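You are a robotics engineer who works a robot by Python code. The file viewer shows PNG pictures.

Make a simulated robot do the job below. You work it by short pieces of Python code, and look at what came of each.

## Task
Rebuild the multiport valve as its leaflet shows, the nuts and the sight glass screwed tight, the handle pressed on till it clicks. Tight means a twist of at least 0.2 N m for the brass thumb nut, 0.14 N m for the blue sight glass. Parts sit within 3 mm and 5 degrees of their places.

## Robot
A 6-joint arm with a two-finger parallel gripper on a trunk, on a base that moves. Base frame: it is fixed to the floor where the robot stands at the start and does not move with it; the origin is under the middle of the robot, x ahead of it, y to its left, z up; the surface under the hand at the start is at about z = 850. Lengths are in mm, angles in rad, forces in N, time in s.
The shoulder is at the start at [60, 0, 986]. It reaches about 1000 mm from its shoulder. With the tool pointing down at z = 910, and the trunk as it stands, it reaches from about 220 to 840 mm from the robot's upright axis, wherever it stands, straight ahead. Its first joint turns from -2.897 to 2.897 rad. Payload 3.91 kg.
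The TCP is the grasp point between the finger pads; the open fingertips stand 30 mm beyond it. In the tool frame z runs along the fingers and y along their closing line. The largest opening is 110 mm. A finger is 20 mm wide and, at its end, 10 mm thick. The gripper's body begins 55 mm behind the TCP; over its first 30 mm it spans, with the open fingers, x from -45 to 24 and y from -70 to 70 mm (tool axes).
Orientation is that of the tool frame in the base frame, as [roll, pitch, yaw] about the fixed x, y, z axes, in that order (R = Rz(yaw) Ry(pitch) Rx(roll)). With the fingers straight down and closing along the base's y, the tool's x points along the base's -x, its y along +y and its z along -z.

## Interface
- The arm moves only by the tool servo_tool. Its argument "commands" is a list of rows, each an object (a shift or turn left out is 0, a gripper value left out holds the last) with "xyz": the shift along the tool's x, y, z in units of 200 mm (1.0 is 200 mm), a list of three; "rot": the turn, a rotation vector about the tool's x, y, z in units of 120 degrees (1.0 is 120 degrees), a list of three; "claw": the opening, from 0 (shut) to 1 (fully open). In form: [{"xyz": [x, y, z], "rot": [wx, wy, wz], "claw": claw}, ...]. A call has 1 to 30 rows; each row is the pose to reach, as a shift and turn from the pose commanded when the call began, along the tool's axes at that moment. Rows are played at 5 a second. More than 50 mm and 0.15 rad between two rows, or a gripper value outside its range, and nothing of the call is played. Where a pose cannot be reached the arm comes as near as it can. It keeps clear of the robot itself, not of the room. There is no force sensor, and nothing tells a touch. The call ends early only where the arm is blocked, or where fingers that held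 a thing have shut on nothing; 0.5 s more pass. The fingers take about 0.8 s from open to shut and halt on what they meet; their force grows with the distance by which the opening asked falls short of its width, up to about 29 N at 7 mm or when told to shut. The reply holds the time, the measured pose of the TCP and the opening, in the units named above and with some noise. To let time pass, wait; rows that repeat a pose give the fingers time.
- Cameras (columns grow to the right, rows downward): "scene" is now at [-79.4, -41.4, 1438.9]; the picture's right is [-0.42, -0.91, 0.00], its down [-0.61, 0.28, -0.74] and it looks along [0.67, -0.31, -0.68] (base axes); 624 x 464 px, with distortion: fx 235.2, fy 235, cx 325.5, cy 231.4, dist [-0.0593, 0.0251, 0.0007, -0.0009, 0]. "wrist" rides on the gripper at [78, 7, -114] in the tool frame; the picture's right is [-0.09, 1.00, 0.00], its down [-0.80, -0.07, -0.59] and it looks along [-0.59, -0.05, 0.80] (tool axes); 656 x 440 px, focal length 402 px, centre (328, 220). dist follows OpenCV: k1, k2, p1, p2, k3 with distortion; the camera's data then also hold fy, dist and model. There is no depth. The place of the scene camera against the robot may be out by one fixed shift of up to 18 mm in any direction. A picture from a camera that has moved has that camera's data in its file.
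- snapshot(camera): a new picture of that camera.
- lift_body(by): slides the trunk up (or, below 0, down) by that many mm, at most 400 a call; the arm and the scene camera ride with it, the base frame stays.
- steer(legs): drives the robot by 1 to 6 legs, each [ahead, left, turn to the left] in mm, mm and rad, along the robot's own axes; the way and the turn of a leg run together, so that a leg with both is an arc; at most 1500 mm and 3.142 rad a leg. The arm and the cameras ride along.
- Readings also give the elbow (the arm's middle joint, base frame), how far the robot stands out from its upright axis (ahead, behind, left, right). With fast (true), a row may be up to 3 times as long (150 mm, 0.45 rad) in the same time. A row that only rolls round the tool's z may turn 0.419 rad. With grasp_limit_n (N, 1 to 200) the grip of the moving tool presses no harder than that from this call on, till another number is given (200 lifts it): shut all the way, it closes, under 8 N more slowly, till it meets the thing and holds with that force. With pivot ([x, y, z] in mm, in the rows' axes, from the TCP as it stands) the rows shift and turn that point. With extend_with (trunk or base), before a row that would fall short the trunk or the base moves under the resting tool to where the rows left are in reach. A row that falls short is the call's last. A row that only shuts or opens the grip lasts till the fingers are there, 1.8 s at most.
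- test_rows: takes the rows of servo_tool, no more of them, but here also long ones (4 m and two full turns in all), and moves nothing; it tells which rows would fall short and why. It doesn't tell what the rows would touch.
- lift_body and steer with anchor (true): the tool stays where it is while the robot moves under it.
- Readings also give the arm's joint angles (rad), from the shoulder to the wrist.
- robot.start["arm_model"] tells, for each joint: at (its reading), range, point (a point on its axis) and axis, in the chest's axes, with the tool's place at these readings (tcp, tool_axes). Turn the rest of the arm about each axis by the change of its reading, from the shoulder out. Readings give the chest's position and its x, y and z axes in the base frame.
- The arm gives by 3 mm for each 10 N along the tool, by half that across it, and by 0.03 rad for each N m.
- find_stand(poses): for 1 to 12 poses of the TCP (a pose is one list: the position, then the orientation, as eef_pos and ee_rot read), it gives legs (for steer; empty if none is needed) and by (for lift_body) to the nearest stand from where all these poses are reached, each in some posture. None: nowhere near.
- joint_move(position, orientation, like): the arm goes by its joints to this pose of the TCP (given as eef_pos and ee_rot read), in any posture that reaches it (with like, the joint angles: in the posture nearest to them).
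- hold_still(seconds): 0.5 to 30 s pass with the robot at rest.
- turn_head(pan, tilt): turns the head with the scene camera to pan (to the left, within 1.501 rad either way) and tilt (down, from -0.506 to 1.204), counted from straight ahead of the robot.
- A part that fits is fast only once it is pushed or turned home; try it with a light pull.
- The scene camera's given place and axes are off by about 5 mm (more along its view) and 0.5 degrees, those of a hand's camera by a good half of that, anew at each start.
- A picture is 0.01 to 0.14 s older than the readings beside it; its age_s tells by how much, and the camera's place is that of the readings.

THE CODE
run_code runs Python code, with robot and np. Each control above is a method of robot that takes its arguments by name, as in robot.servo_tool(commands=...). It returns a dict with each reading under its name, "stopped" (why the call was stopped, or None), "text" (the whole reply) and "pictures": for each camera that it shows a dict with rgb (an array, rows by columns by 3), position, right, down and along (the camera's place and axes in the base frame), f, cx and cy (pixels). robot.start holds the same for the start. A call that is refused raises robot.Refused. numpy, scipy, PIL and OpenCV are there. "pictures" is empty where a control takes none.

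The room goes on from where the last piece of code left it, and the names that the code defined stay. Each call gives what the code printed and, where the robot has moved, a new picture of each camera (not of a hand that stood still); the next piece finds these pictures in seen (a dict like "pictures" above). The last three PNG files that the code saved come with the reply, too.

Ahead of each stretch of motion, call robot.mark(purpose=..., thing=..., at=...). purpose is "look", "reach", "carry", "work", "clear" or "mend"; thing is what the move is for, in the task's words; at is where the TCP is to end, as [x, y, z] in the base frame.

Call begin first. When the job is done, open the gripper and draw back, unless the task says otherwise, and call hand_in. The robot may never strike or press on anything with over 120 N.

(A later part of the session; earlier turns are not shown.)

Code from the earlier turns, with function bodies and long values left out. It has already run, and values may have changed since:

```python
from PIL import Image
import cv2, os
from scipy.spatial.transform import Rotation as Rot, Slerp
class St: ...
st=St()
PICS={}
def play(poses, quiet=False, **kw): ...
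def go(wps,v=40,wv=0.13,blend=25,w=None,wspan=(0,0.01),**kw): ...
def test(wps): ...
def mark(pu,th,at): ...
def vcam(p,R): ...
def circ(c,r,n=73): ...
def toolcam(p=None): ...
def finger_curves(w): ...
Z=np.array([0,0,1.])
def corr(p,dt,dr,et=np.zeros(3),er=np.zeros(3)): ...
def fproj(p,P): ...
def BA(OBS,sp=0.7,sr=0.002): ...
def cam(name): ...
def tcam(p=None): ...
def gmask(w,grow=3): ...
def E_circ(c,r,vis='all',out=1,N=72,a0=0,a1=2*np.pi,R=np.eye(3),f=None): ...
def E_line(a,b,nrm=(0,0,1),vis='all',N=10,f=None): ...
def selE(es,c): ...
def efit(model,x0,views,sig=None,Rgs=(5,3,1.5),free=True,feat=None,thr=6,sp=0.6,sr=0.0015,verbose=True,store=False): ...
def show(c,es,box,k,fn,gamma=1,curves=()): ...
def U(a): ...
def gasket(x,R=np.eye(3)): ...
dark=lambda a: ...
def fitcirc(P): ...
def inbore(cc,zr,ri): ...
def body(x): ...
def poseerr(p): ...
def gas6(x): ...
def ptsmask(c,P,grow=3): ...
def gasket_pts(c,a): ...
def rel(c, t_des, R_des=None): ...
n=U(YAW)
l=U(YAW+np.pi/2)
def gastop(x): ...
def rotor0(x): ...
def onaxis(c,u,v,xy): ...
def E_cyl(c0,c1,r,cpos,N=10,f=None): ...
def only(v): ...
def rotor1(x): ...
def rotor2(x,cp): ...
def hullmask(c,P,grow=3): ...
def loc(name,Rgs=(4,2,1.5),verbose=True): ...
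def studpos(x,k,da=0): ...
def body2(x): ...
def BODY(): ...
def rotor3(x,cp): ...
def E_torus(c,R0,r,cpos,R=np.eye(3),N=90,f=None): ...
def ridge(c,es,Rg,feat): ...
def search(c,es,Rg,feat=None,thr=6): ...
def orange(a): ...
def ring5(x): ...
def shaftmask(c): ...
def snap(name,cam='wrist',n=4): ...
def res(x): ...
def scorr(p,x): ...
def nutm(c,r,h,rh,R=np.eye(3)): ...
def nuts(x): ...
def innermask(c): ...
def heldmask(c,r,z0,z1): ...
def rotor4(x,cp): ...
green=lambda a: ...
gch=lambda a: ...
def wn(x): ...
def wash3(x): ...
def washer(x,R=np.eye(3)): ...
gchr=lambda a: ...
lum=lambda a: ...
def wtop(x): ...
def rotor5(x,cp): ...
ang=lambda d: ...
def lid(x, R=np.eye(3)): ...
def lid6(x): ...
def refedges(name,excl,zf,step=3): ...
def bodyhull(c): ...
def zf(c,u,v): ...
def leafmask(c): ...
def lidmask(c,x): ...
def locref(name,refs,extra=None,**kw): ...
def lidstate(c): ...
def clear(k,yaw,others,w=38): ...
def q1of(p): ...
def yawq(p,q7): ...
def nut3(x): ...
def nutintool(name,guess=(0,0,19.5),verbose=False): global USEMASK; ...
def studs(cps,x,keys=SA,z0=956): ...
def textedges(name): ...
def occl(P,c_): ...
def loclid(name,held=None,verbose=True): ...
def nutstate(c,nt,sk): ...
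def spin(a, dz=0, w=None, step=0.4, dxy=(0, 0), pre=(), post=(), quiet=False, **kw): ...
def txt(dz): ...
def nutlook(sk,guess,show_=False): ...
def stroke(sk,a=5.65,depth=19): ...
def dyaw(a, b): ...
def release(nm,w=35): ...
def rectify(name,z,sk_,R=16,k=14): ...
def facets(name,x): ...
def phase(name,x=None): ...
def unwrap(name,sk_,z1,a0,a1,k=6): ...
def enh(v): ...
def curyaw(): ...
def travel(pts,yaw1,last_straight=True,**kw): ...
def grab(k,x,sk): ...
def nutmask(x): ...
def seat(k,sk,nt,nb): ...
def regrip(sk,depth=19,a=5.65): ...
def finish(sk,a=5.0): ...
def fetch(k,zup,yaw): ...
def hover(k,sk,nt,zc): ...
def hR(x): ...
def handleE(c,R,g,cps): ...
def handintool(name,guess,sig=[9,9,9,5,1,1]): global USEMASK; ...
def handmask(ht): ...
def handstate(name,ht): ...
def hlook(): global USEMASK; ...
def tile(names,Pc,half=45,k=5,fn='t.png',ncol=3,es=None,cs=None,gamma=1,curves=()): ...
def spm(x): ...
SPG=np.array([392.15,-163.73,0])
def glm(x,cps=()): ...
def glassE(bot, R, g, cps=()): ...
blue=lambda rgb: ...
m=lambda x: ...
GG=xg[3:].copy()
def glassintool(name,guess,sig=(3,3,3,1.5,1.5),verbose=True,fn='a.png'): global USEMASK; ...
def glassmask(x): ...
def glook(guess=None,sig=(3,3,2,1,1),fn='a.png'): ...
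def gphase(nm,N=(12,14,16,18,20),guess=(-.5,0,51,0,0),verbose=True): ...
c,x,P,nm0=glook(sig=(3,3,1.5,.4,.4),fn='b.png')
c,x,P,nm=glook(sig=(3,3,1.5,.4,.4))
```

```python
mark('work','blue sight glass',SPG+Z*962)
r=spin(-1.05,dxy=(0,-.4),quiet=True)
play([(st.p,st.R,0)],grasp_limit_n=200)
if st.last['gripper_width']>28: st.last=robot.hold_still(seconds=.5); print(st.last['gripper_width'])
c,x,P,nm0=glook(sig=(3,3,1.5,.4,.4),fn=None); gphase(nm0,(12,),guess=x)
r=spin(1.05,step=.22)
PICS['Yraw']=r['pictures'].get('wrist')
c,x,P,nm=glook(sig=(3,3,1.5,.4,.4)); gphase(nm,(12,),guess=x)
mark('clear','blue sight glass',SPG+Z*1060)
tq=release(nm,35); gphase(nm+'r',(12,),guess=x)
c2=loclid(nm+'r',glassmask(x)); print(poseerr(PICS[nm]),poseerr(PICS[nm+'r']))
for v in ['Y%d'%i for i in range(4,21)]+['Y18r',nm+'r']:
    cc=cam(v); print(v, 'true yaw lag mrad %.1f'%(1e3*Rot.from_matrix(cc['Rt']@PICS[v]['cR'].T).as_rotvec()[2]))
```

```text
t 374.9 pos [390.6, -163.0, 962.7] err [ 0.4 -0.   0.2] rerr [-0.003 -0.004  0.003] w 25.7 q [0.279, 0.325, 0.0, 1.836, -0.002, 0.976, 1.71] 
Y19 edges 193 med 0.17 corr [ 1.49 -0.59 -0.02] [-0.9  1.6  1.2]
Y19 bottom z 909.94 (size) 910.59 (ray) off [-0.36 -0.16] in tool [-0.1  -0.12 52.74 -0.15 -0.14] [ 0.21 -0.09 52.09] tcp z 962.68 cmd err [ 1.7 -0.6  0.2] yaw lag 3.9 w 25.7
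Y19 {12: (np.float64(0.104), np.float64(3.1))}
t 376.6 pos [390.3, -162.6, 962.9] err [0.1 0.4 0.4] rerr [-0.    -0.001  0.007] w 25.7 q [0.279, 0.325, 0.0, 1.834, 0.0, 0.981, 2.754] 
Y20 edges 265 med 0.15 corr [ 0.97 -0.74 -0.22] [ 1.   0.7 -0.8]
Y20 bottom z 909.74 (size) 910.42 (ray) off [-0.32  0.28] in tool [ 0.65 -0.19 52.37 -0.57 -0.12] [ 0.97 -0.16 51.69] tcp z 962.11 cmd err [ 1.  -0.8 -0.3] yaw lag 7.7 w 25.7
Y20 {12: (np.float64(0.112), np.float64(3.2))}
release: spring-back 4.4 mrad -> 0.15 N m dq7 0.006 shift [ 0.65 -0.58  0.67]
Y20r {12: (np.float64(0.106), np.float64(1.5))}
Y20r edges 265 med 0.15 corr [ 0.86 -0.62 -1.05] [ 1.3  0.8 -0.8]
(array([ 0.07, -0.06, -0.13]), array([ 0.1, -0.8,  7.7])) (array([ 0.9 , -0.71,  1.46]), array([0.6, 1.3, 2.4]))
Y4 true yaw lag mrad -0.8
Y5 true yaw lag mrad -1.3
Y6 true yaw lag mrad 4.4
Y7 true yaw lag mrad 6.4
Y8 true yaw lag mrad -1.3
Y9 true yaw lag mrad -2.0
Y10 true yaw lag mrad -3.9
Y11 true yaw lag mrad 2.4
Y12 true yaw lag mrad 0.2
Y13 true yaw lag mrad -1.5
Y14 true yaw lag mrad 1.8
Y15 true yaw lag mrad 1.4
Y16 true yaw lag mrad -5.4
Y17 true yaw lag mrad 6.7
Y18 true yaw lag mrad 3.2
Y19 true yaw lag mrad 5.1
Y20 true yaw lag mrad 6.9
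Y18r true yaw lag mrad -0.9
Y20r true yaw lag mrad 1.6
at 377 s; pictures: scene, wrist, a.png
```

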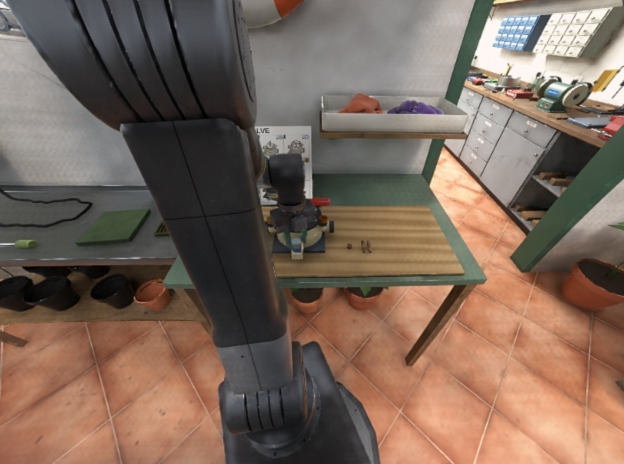

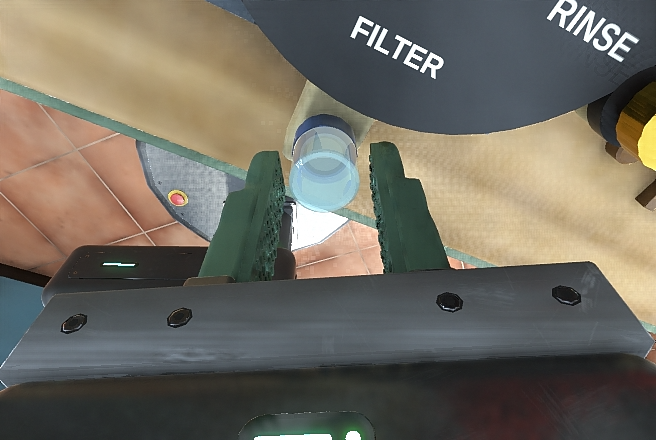

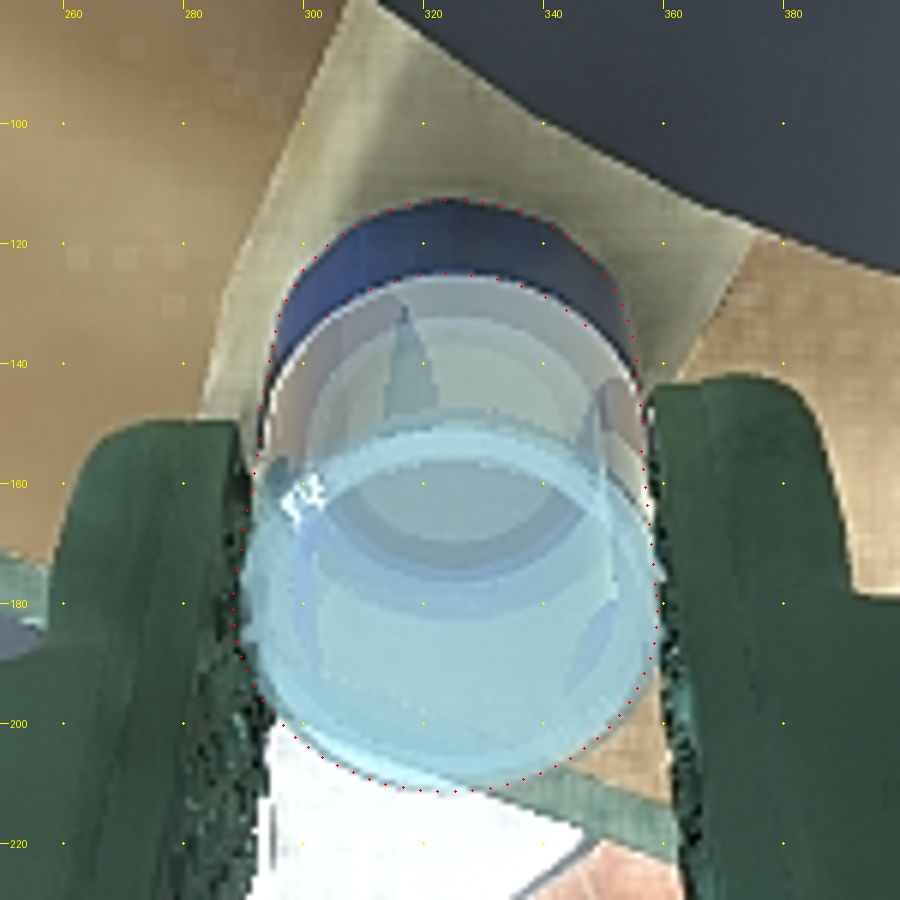

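```python
for k in ['K2','K4','K6','K8','K11','K13','K24','K35','K46','Y18','Y20']:
    dy,dt=dyaw(k,k+'r'); cc=cam(k); print(k,'spring-back %.1f'%-dy,'lag %.1f'%(1e3*Rot.from_matrix(cc['Rt']@PICS[k]['cR'].T).as_rotvec()[2]))
# height of the glass: warp the pictures onto a common view by the plane of the block's top
def rect(nm,z,half=26,k=14):
    c=cam(nm); g=np.arange(-half,half,1/k); X,Y=np.meshgrid(g,g); P=SPG+Z*z+X.reshape(-1,1)*(-l)+Y.reshape(-1,1)*(-n)
    uv=fproj(c,P).astype(np.float32).reshape(len(g),len(g),2); return cv2.remap(PICS[nm]['rgb'],uv[...,0],uv[...,1],cv2.INTER_CUBIC)
USEMASK=False
for v in ['Y6','Y9','Y13','Y17','Y18','Y18r','Y20','Y20r']:
    c=cam(v); a0=np.arctan2(*(c['position']-SPG)[[1,0]])
    m=lambda x:[E_circ(SPG+Z*(x[0]+GG[3])+x[1]*U(a0+np.pi/2),GG[1],N=50,a0=a0-1,a1=a0+1),E_circ(SPG+Z*x[0]+x[1]*U(a0+np.pi/2),GG[0],N=50,a0=a0-1.05,a1=a0+1.05)]
    x,_=efit(m,[{'Y6':914.9,'Y9':912.9,'Y13':911.2}.get(v,910.3),0],[v],free=False,Rgs=(2,1.2),thr=4,verbose=False); print(v,x.round(2))
USEMASK=True
Image.fromarray(np.hstack([rect(v,921.5) for v in('Y18r','Y20r')])).save('a.png')
```

```text
K2 spring-back 5.4 lag 2.2
K4 spring-back 0.5 lag -0.4
K6 spring-back 0.6 lag -1.7
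K8 spring-back -0.5 lag -0.4
K11 spring-back 1.4 lag 3.6
K13 spring-back 3.8 lag 2.3
K24 spring-back 4.2 lag 6.6
K35 spring-back 0.9 lag 5.0
K46 spring-back 14.2 lag 15.1
Y18 spring-back 3.1 lag 3.2
Y20 spring-back 4.4 lag 6.9
Y6 [914.67   0.12]
Y9 [912.79   0.17]
Y13 [911.33   0.14]
Y17 [910.31   0.16]
Y18 [910.33   0.13]
Y18r [910.34   0.18]
Y20 [910.43   0.14]
Y20r [910.44   0.14]
at 377 s; pictures: a.png
```

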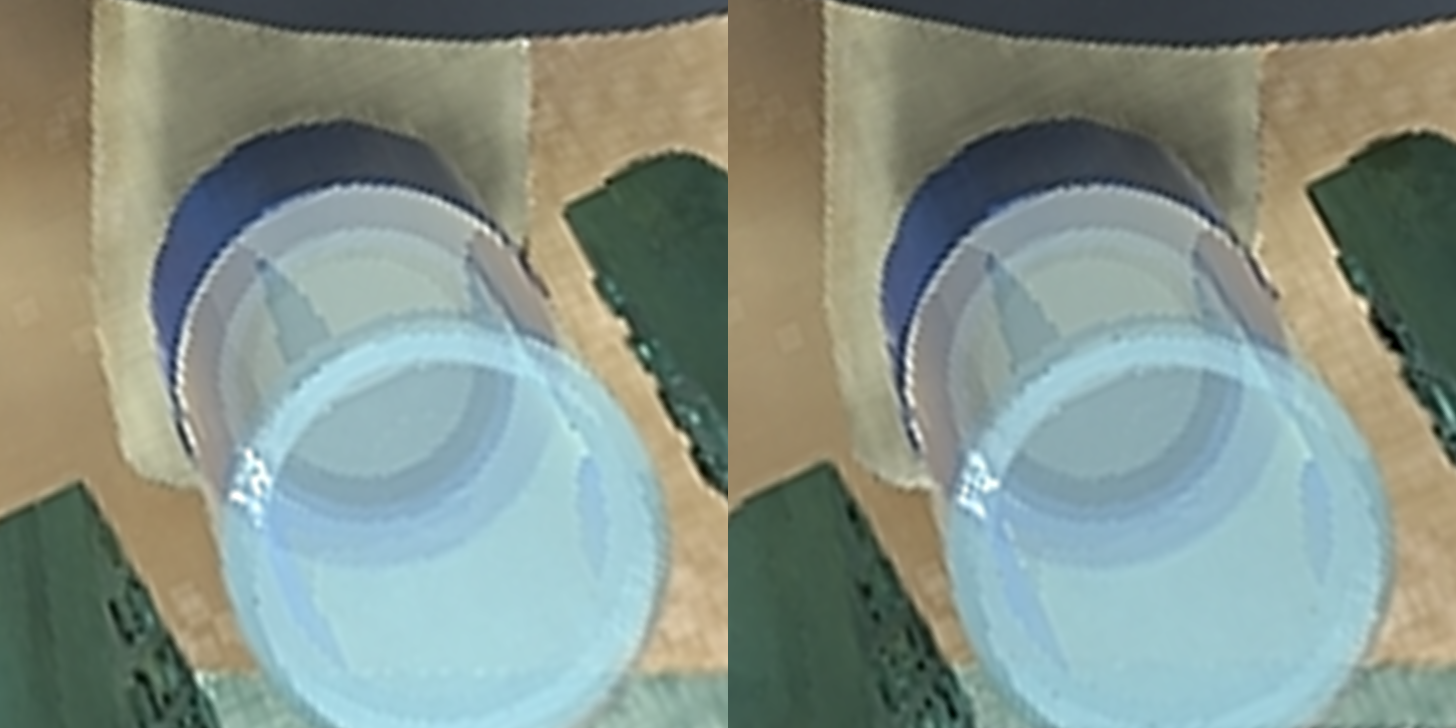

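```python
mark('work','blue sight glass',SPG+Z*967)
play([(st.p,st.R,0)])
if st.last['gripper_width']>28: st.last=robot.hold_still(seconds=.5); print(st.last['gripper_width'])
c,x,P,nm0=glook(sig=(3,3,1.5,.4,.4),fn='b.png')
go([(st.p+Z*5.5,None,3)])
c,x,P,nm=glook(sig=(3,3,3,.4,.4))
```

```text
t 377.9 pos [390.8, -162.6, 964.2] err [0.6 0.4 1.7] rerr [0.001 0.001 0.   ] w 25.8 q [0.281, 0.326, 0.0, 1.831, 0.002, 0.984, 2.758] 
Y21 edges 264 med 0.15 corr [ 0.78 -0.53 -1.15] [ 1.4  0.9 -0.5]
Y21 bottom z 909.93 (size) 910.53 (ray) off [-0.29  0.27] in tool [ 0.46 -0.09 52.63 -0.86 -0.11] [ 0.75 -0.06 52.03] tcp z 962.56 cmd err [ 1.4 -0.8  0.1] yaw lag 1.0 w 25.8
t 378.9 pos [390.8, -162.5, 964.2] err [ 0.6  0.5 -3.8] rerr [0.003 0.002 0.   ] w 25.8 q [0.281, 0.323, 0.0, 1.833, 0.002, 0.986, 2.759] 
Y22 edges 263 med 0.2 corr [ 1.31 -0.77 -1.15] [ 0.7  0.4 -1.5]
Y22 bottom z 910.30 (size) 910.41 (ray) off [-0.05  0.41] in tool [ 0.53  0.   52.46 -1.02 -0.08] [ 0.58  0.01 52.35] tcp z 962.76 cmd err [ 1.6 -0.6 -5.2] yaw lag 0.4 w 25.8
at 379 s; pictures: scene, wrist, b.png, a.png
```

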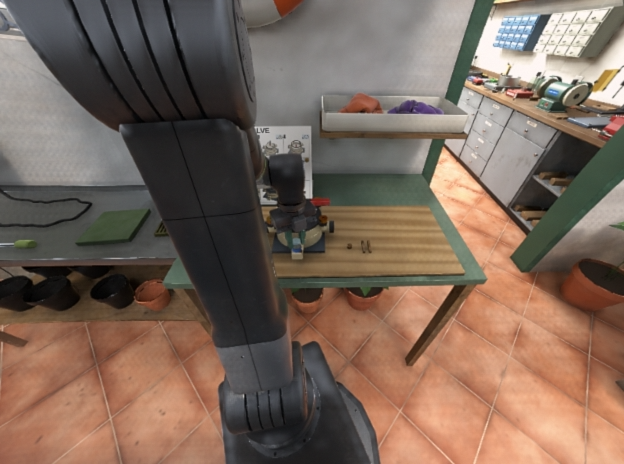

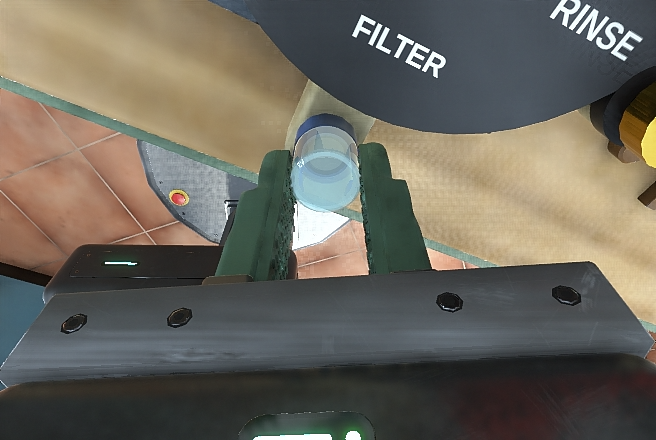

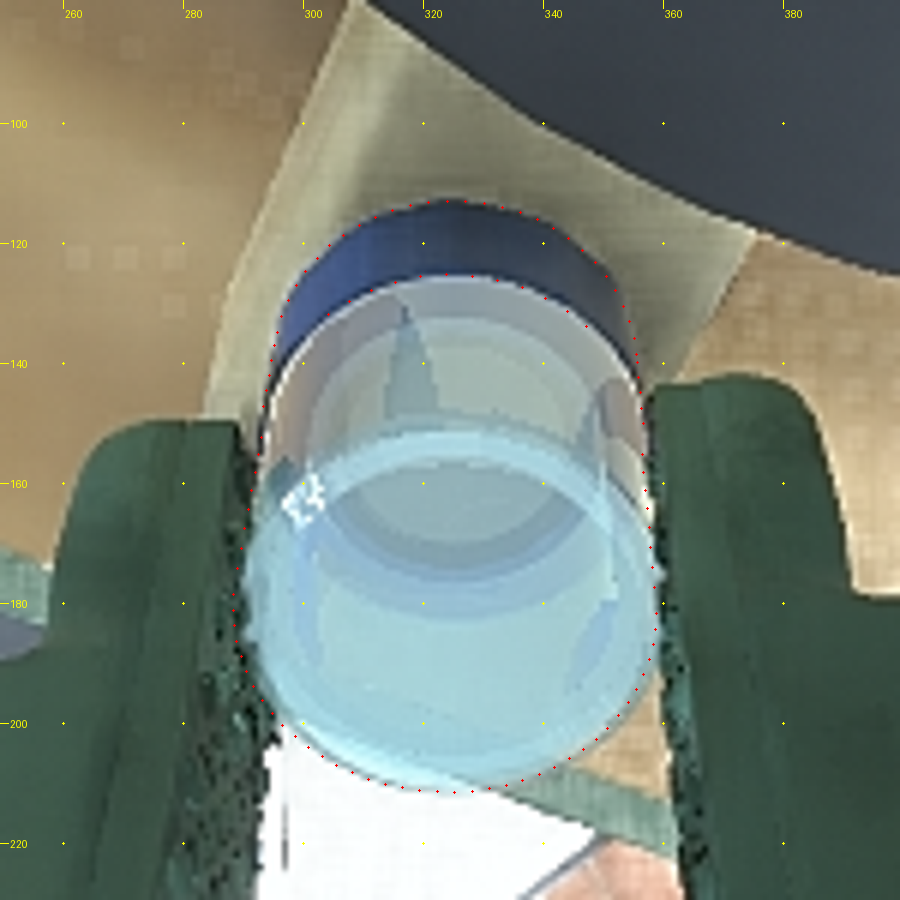

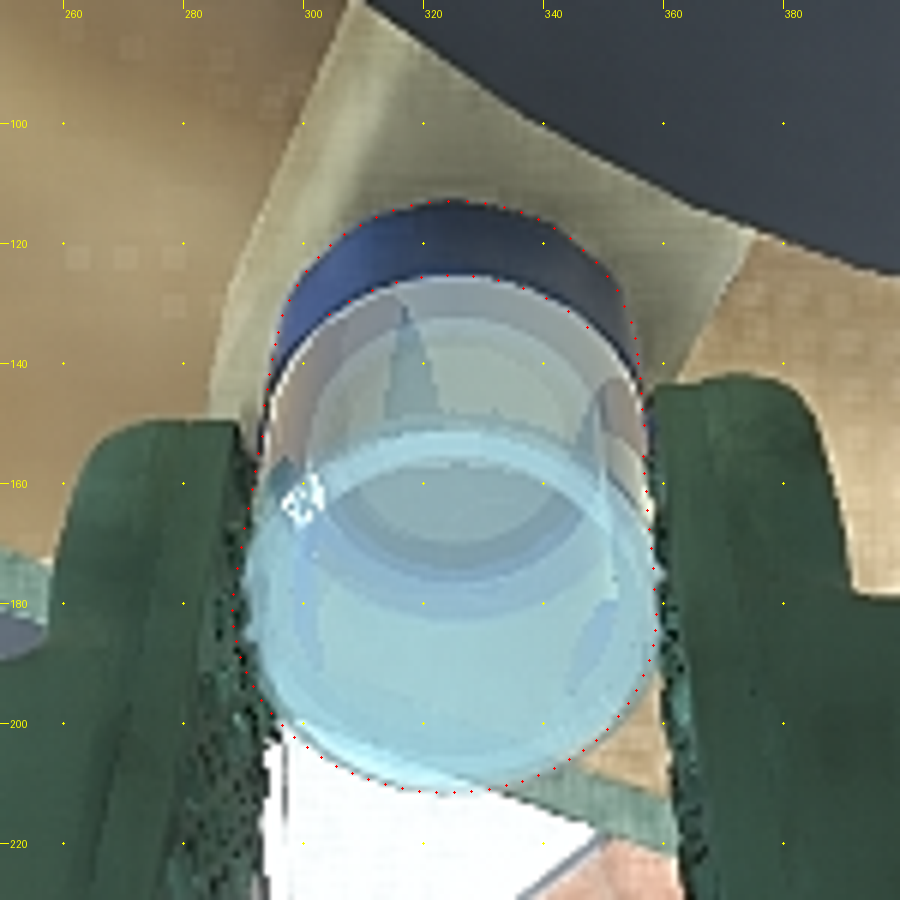

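```python
endp=SPG+Z*1110-n*25
mark('clear','blue sight glass',endp)
play([(st.p,st.R,42)],quiet=True)
go([(np.r_[st.p[:2],1020],None,22),(endp,None,35)],blend=25)
snap('END',n=3); S=snap('SEND','scene',n=4)
Image.fromarray(PICS['SEND']['rgb']).crop((230,170,390,290)).resize((1120,840),Image.LANCZOS).save('a.png')
Image.fromarray(np.hstack([PICS['S0']['rgb'],PICS['SEND']['rgb']])).save('b.png')
```

```text
t 381.6 pos [367.3, -151.6, 1109.0] err [-2.   2.1 -1. ] rerr [0.003 0.002 0.   ] w 41.4 q [0.269, 0.091, 0.0, 1.634, 0.002, 1.419, 2.772]
at 382 s; pictures: scene, wrist, a.png, b.png
```

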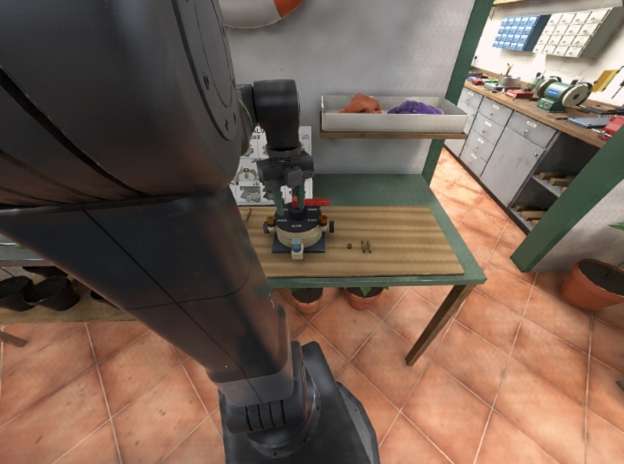

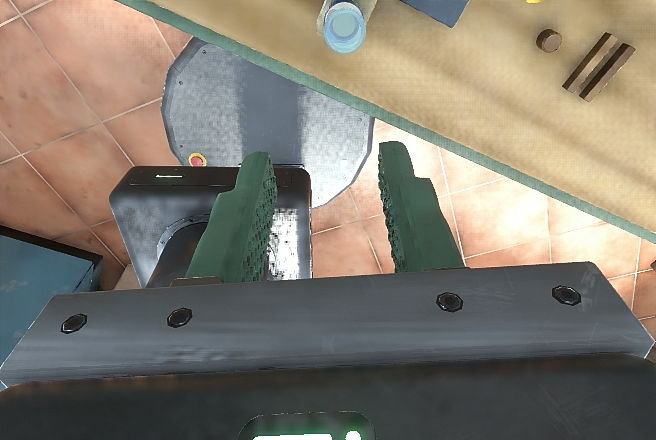

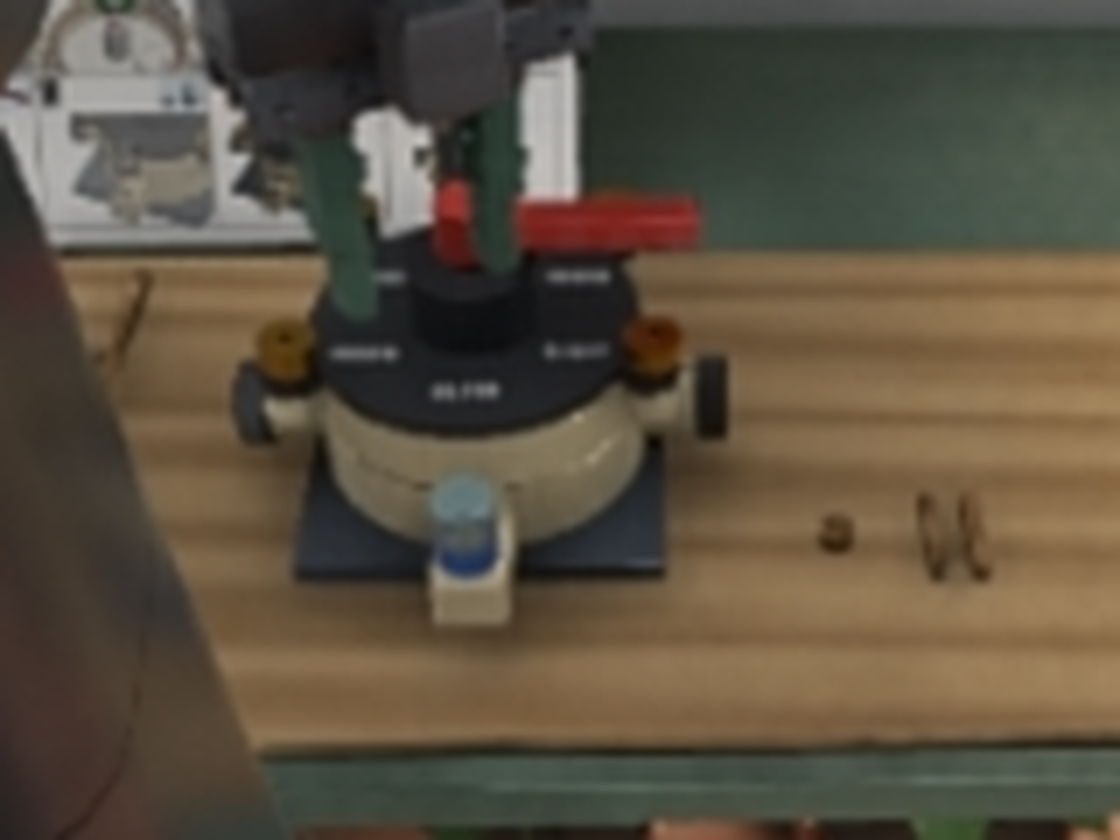

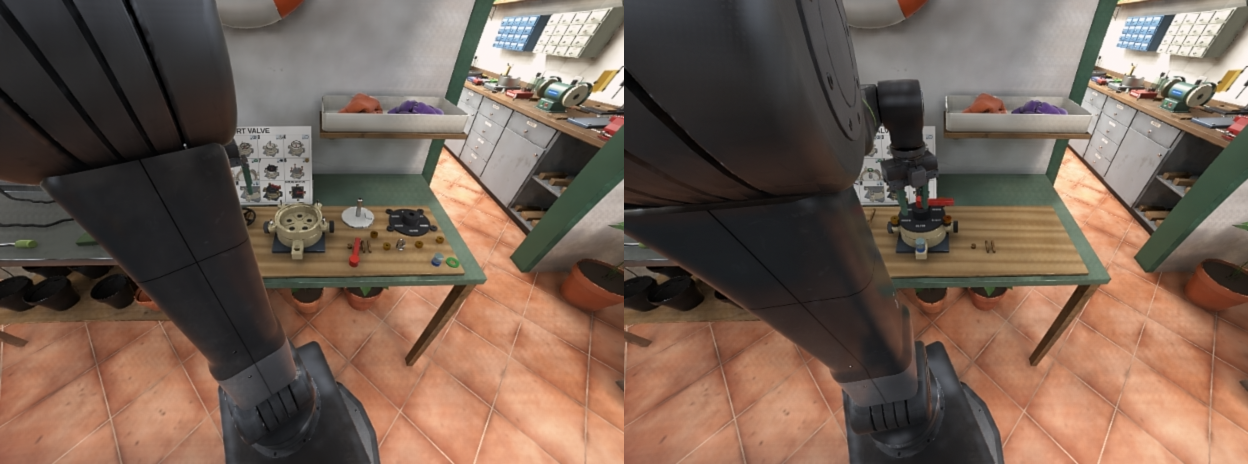

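Request:
hand_in()

```text
Handed in.
```

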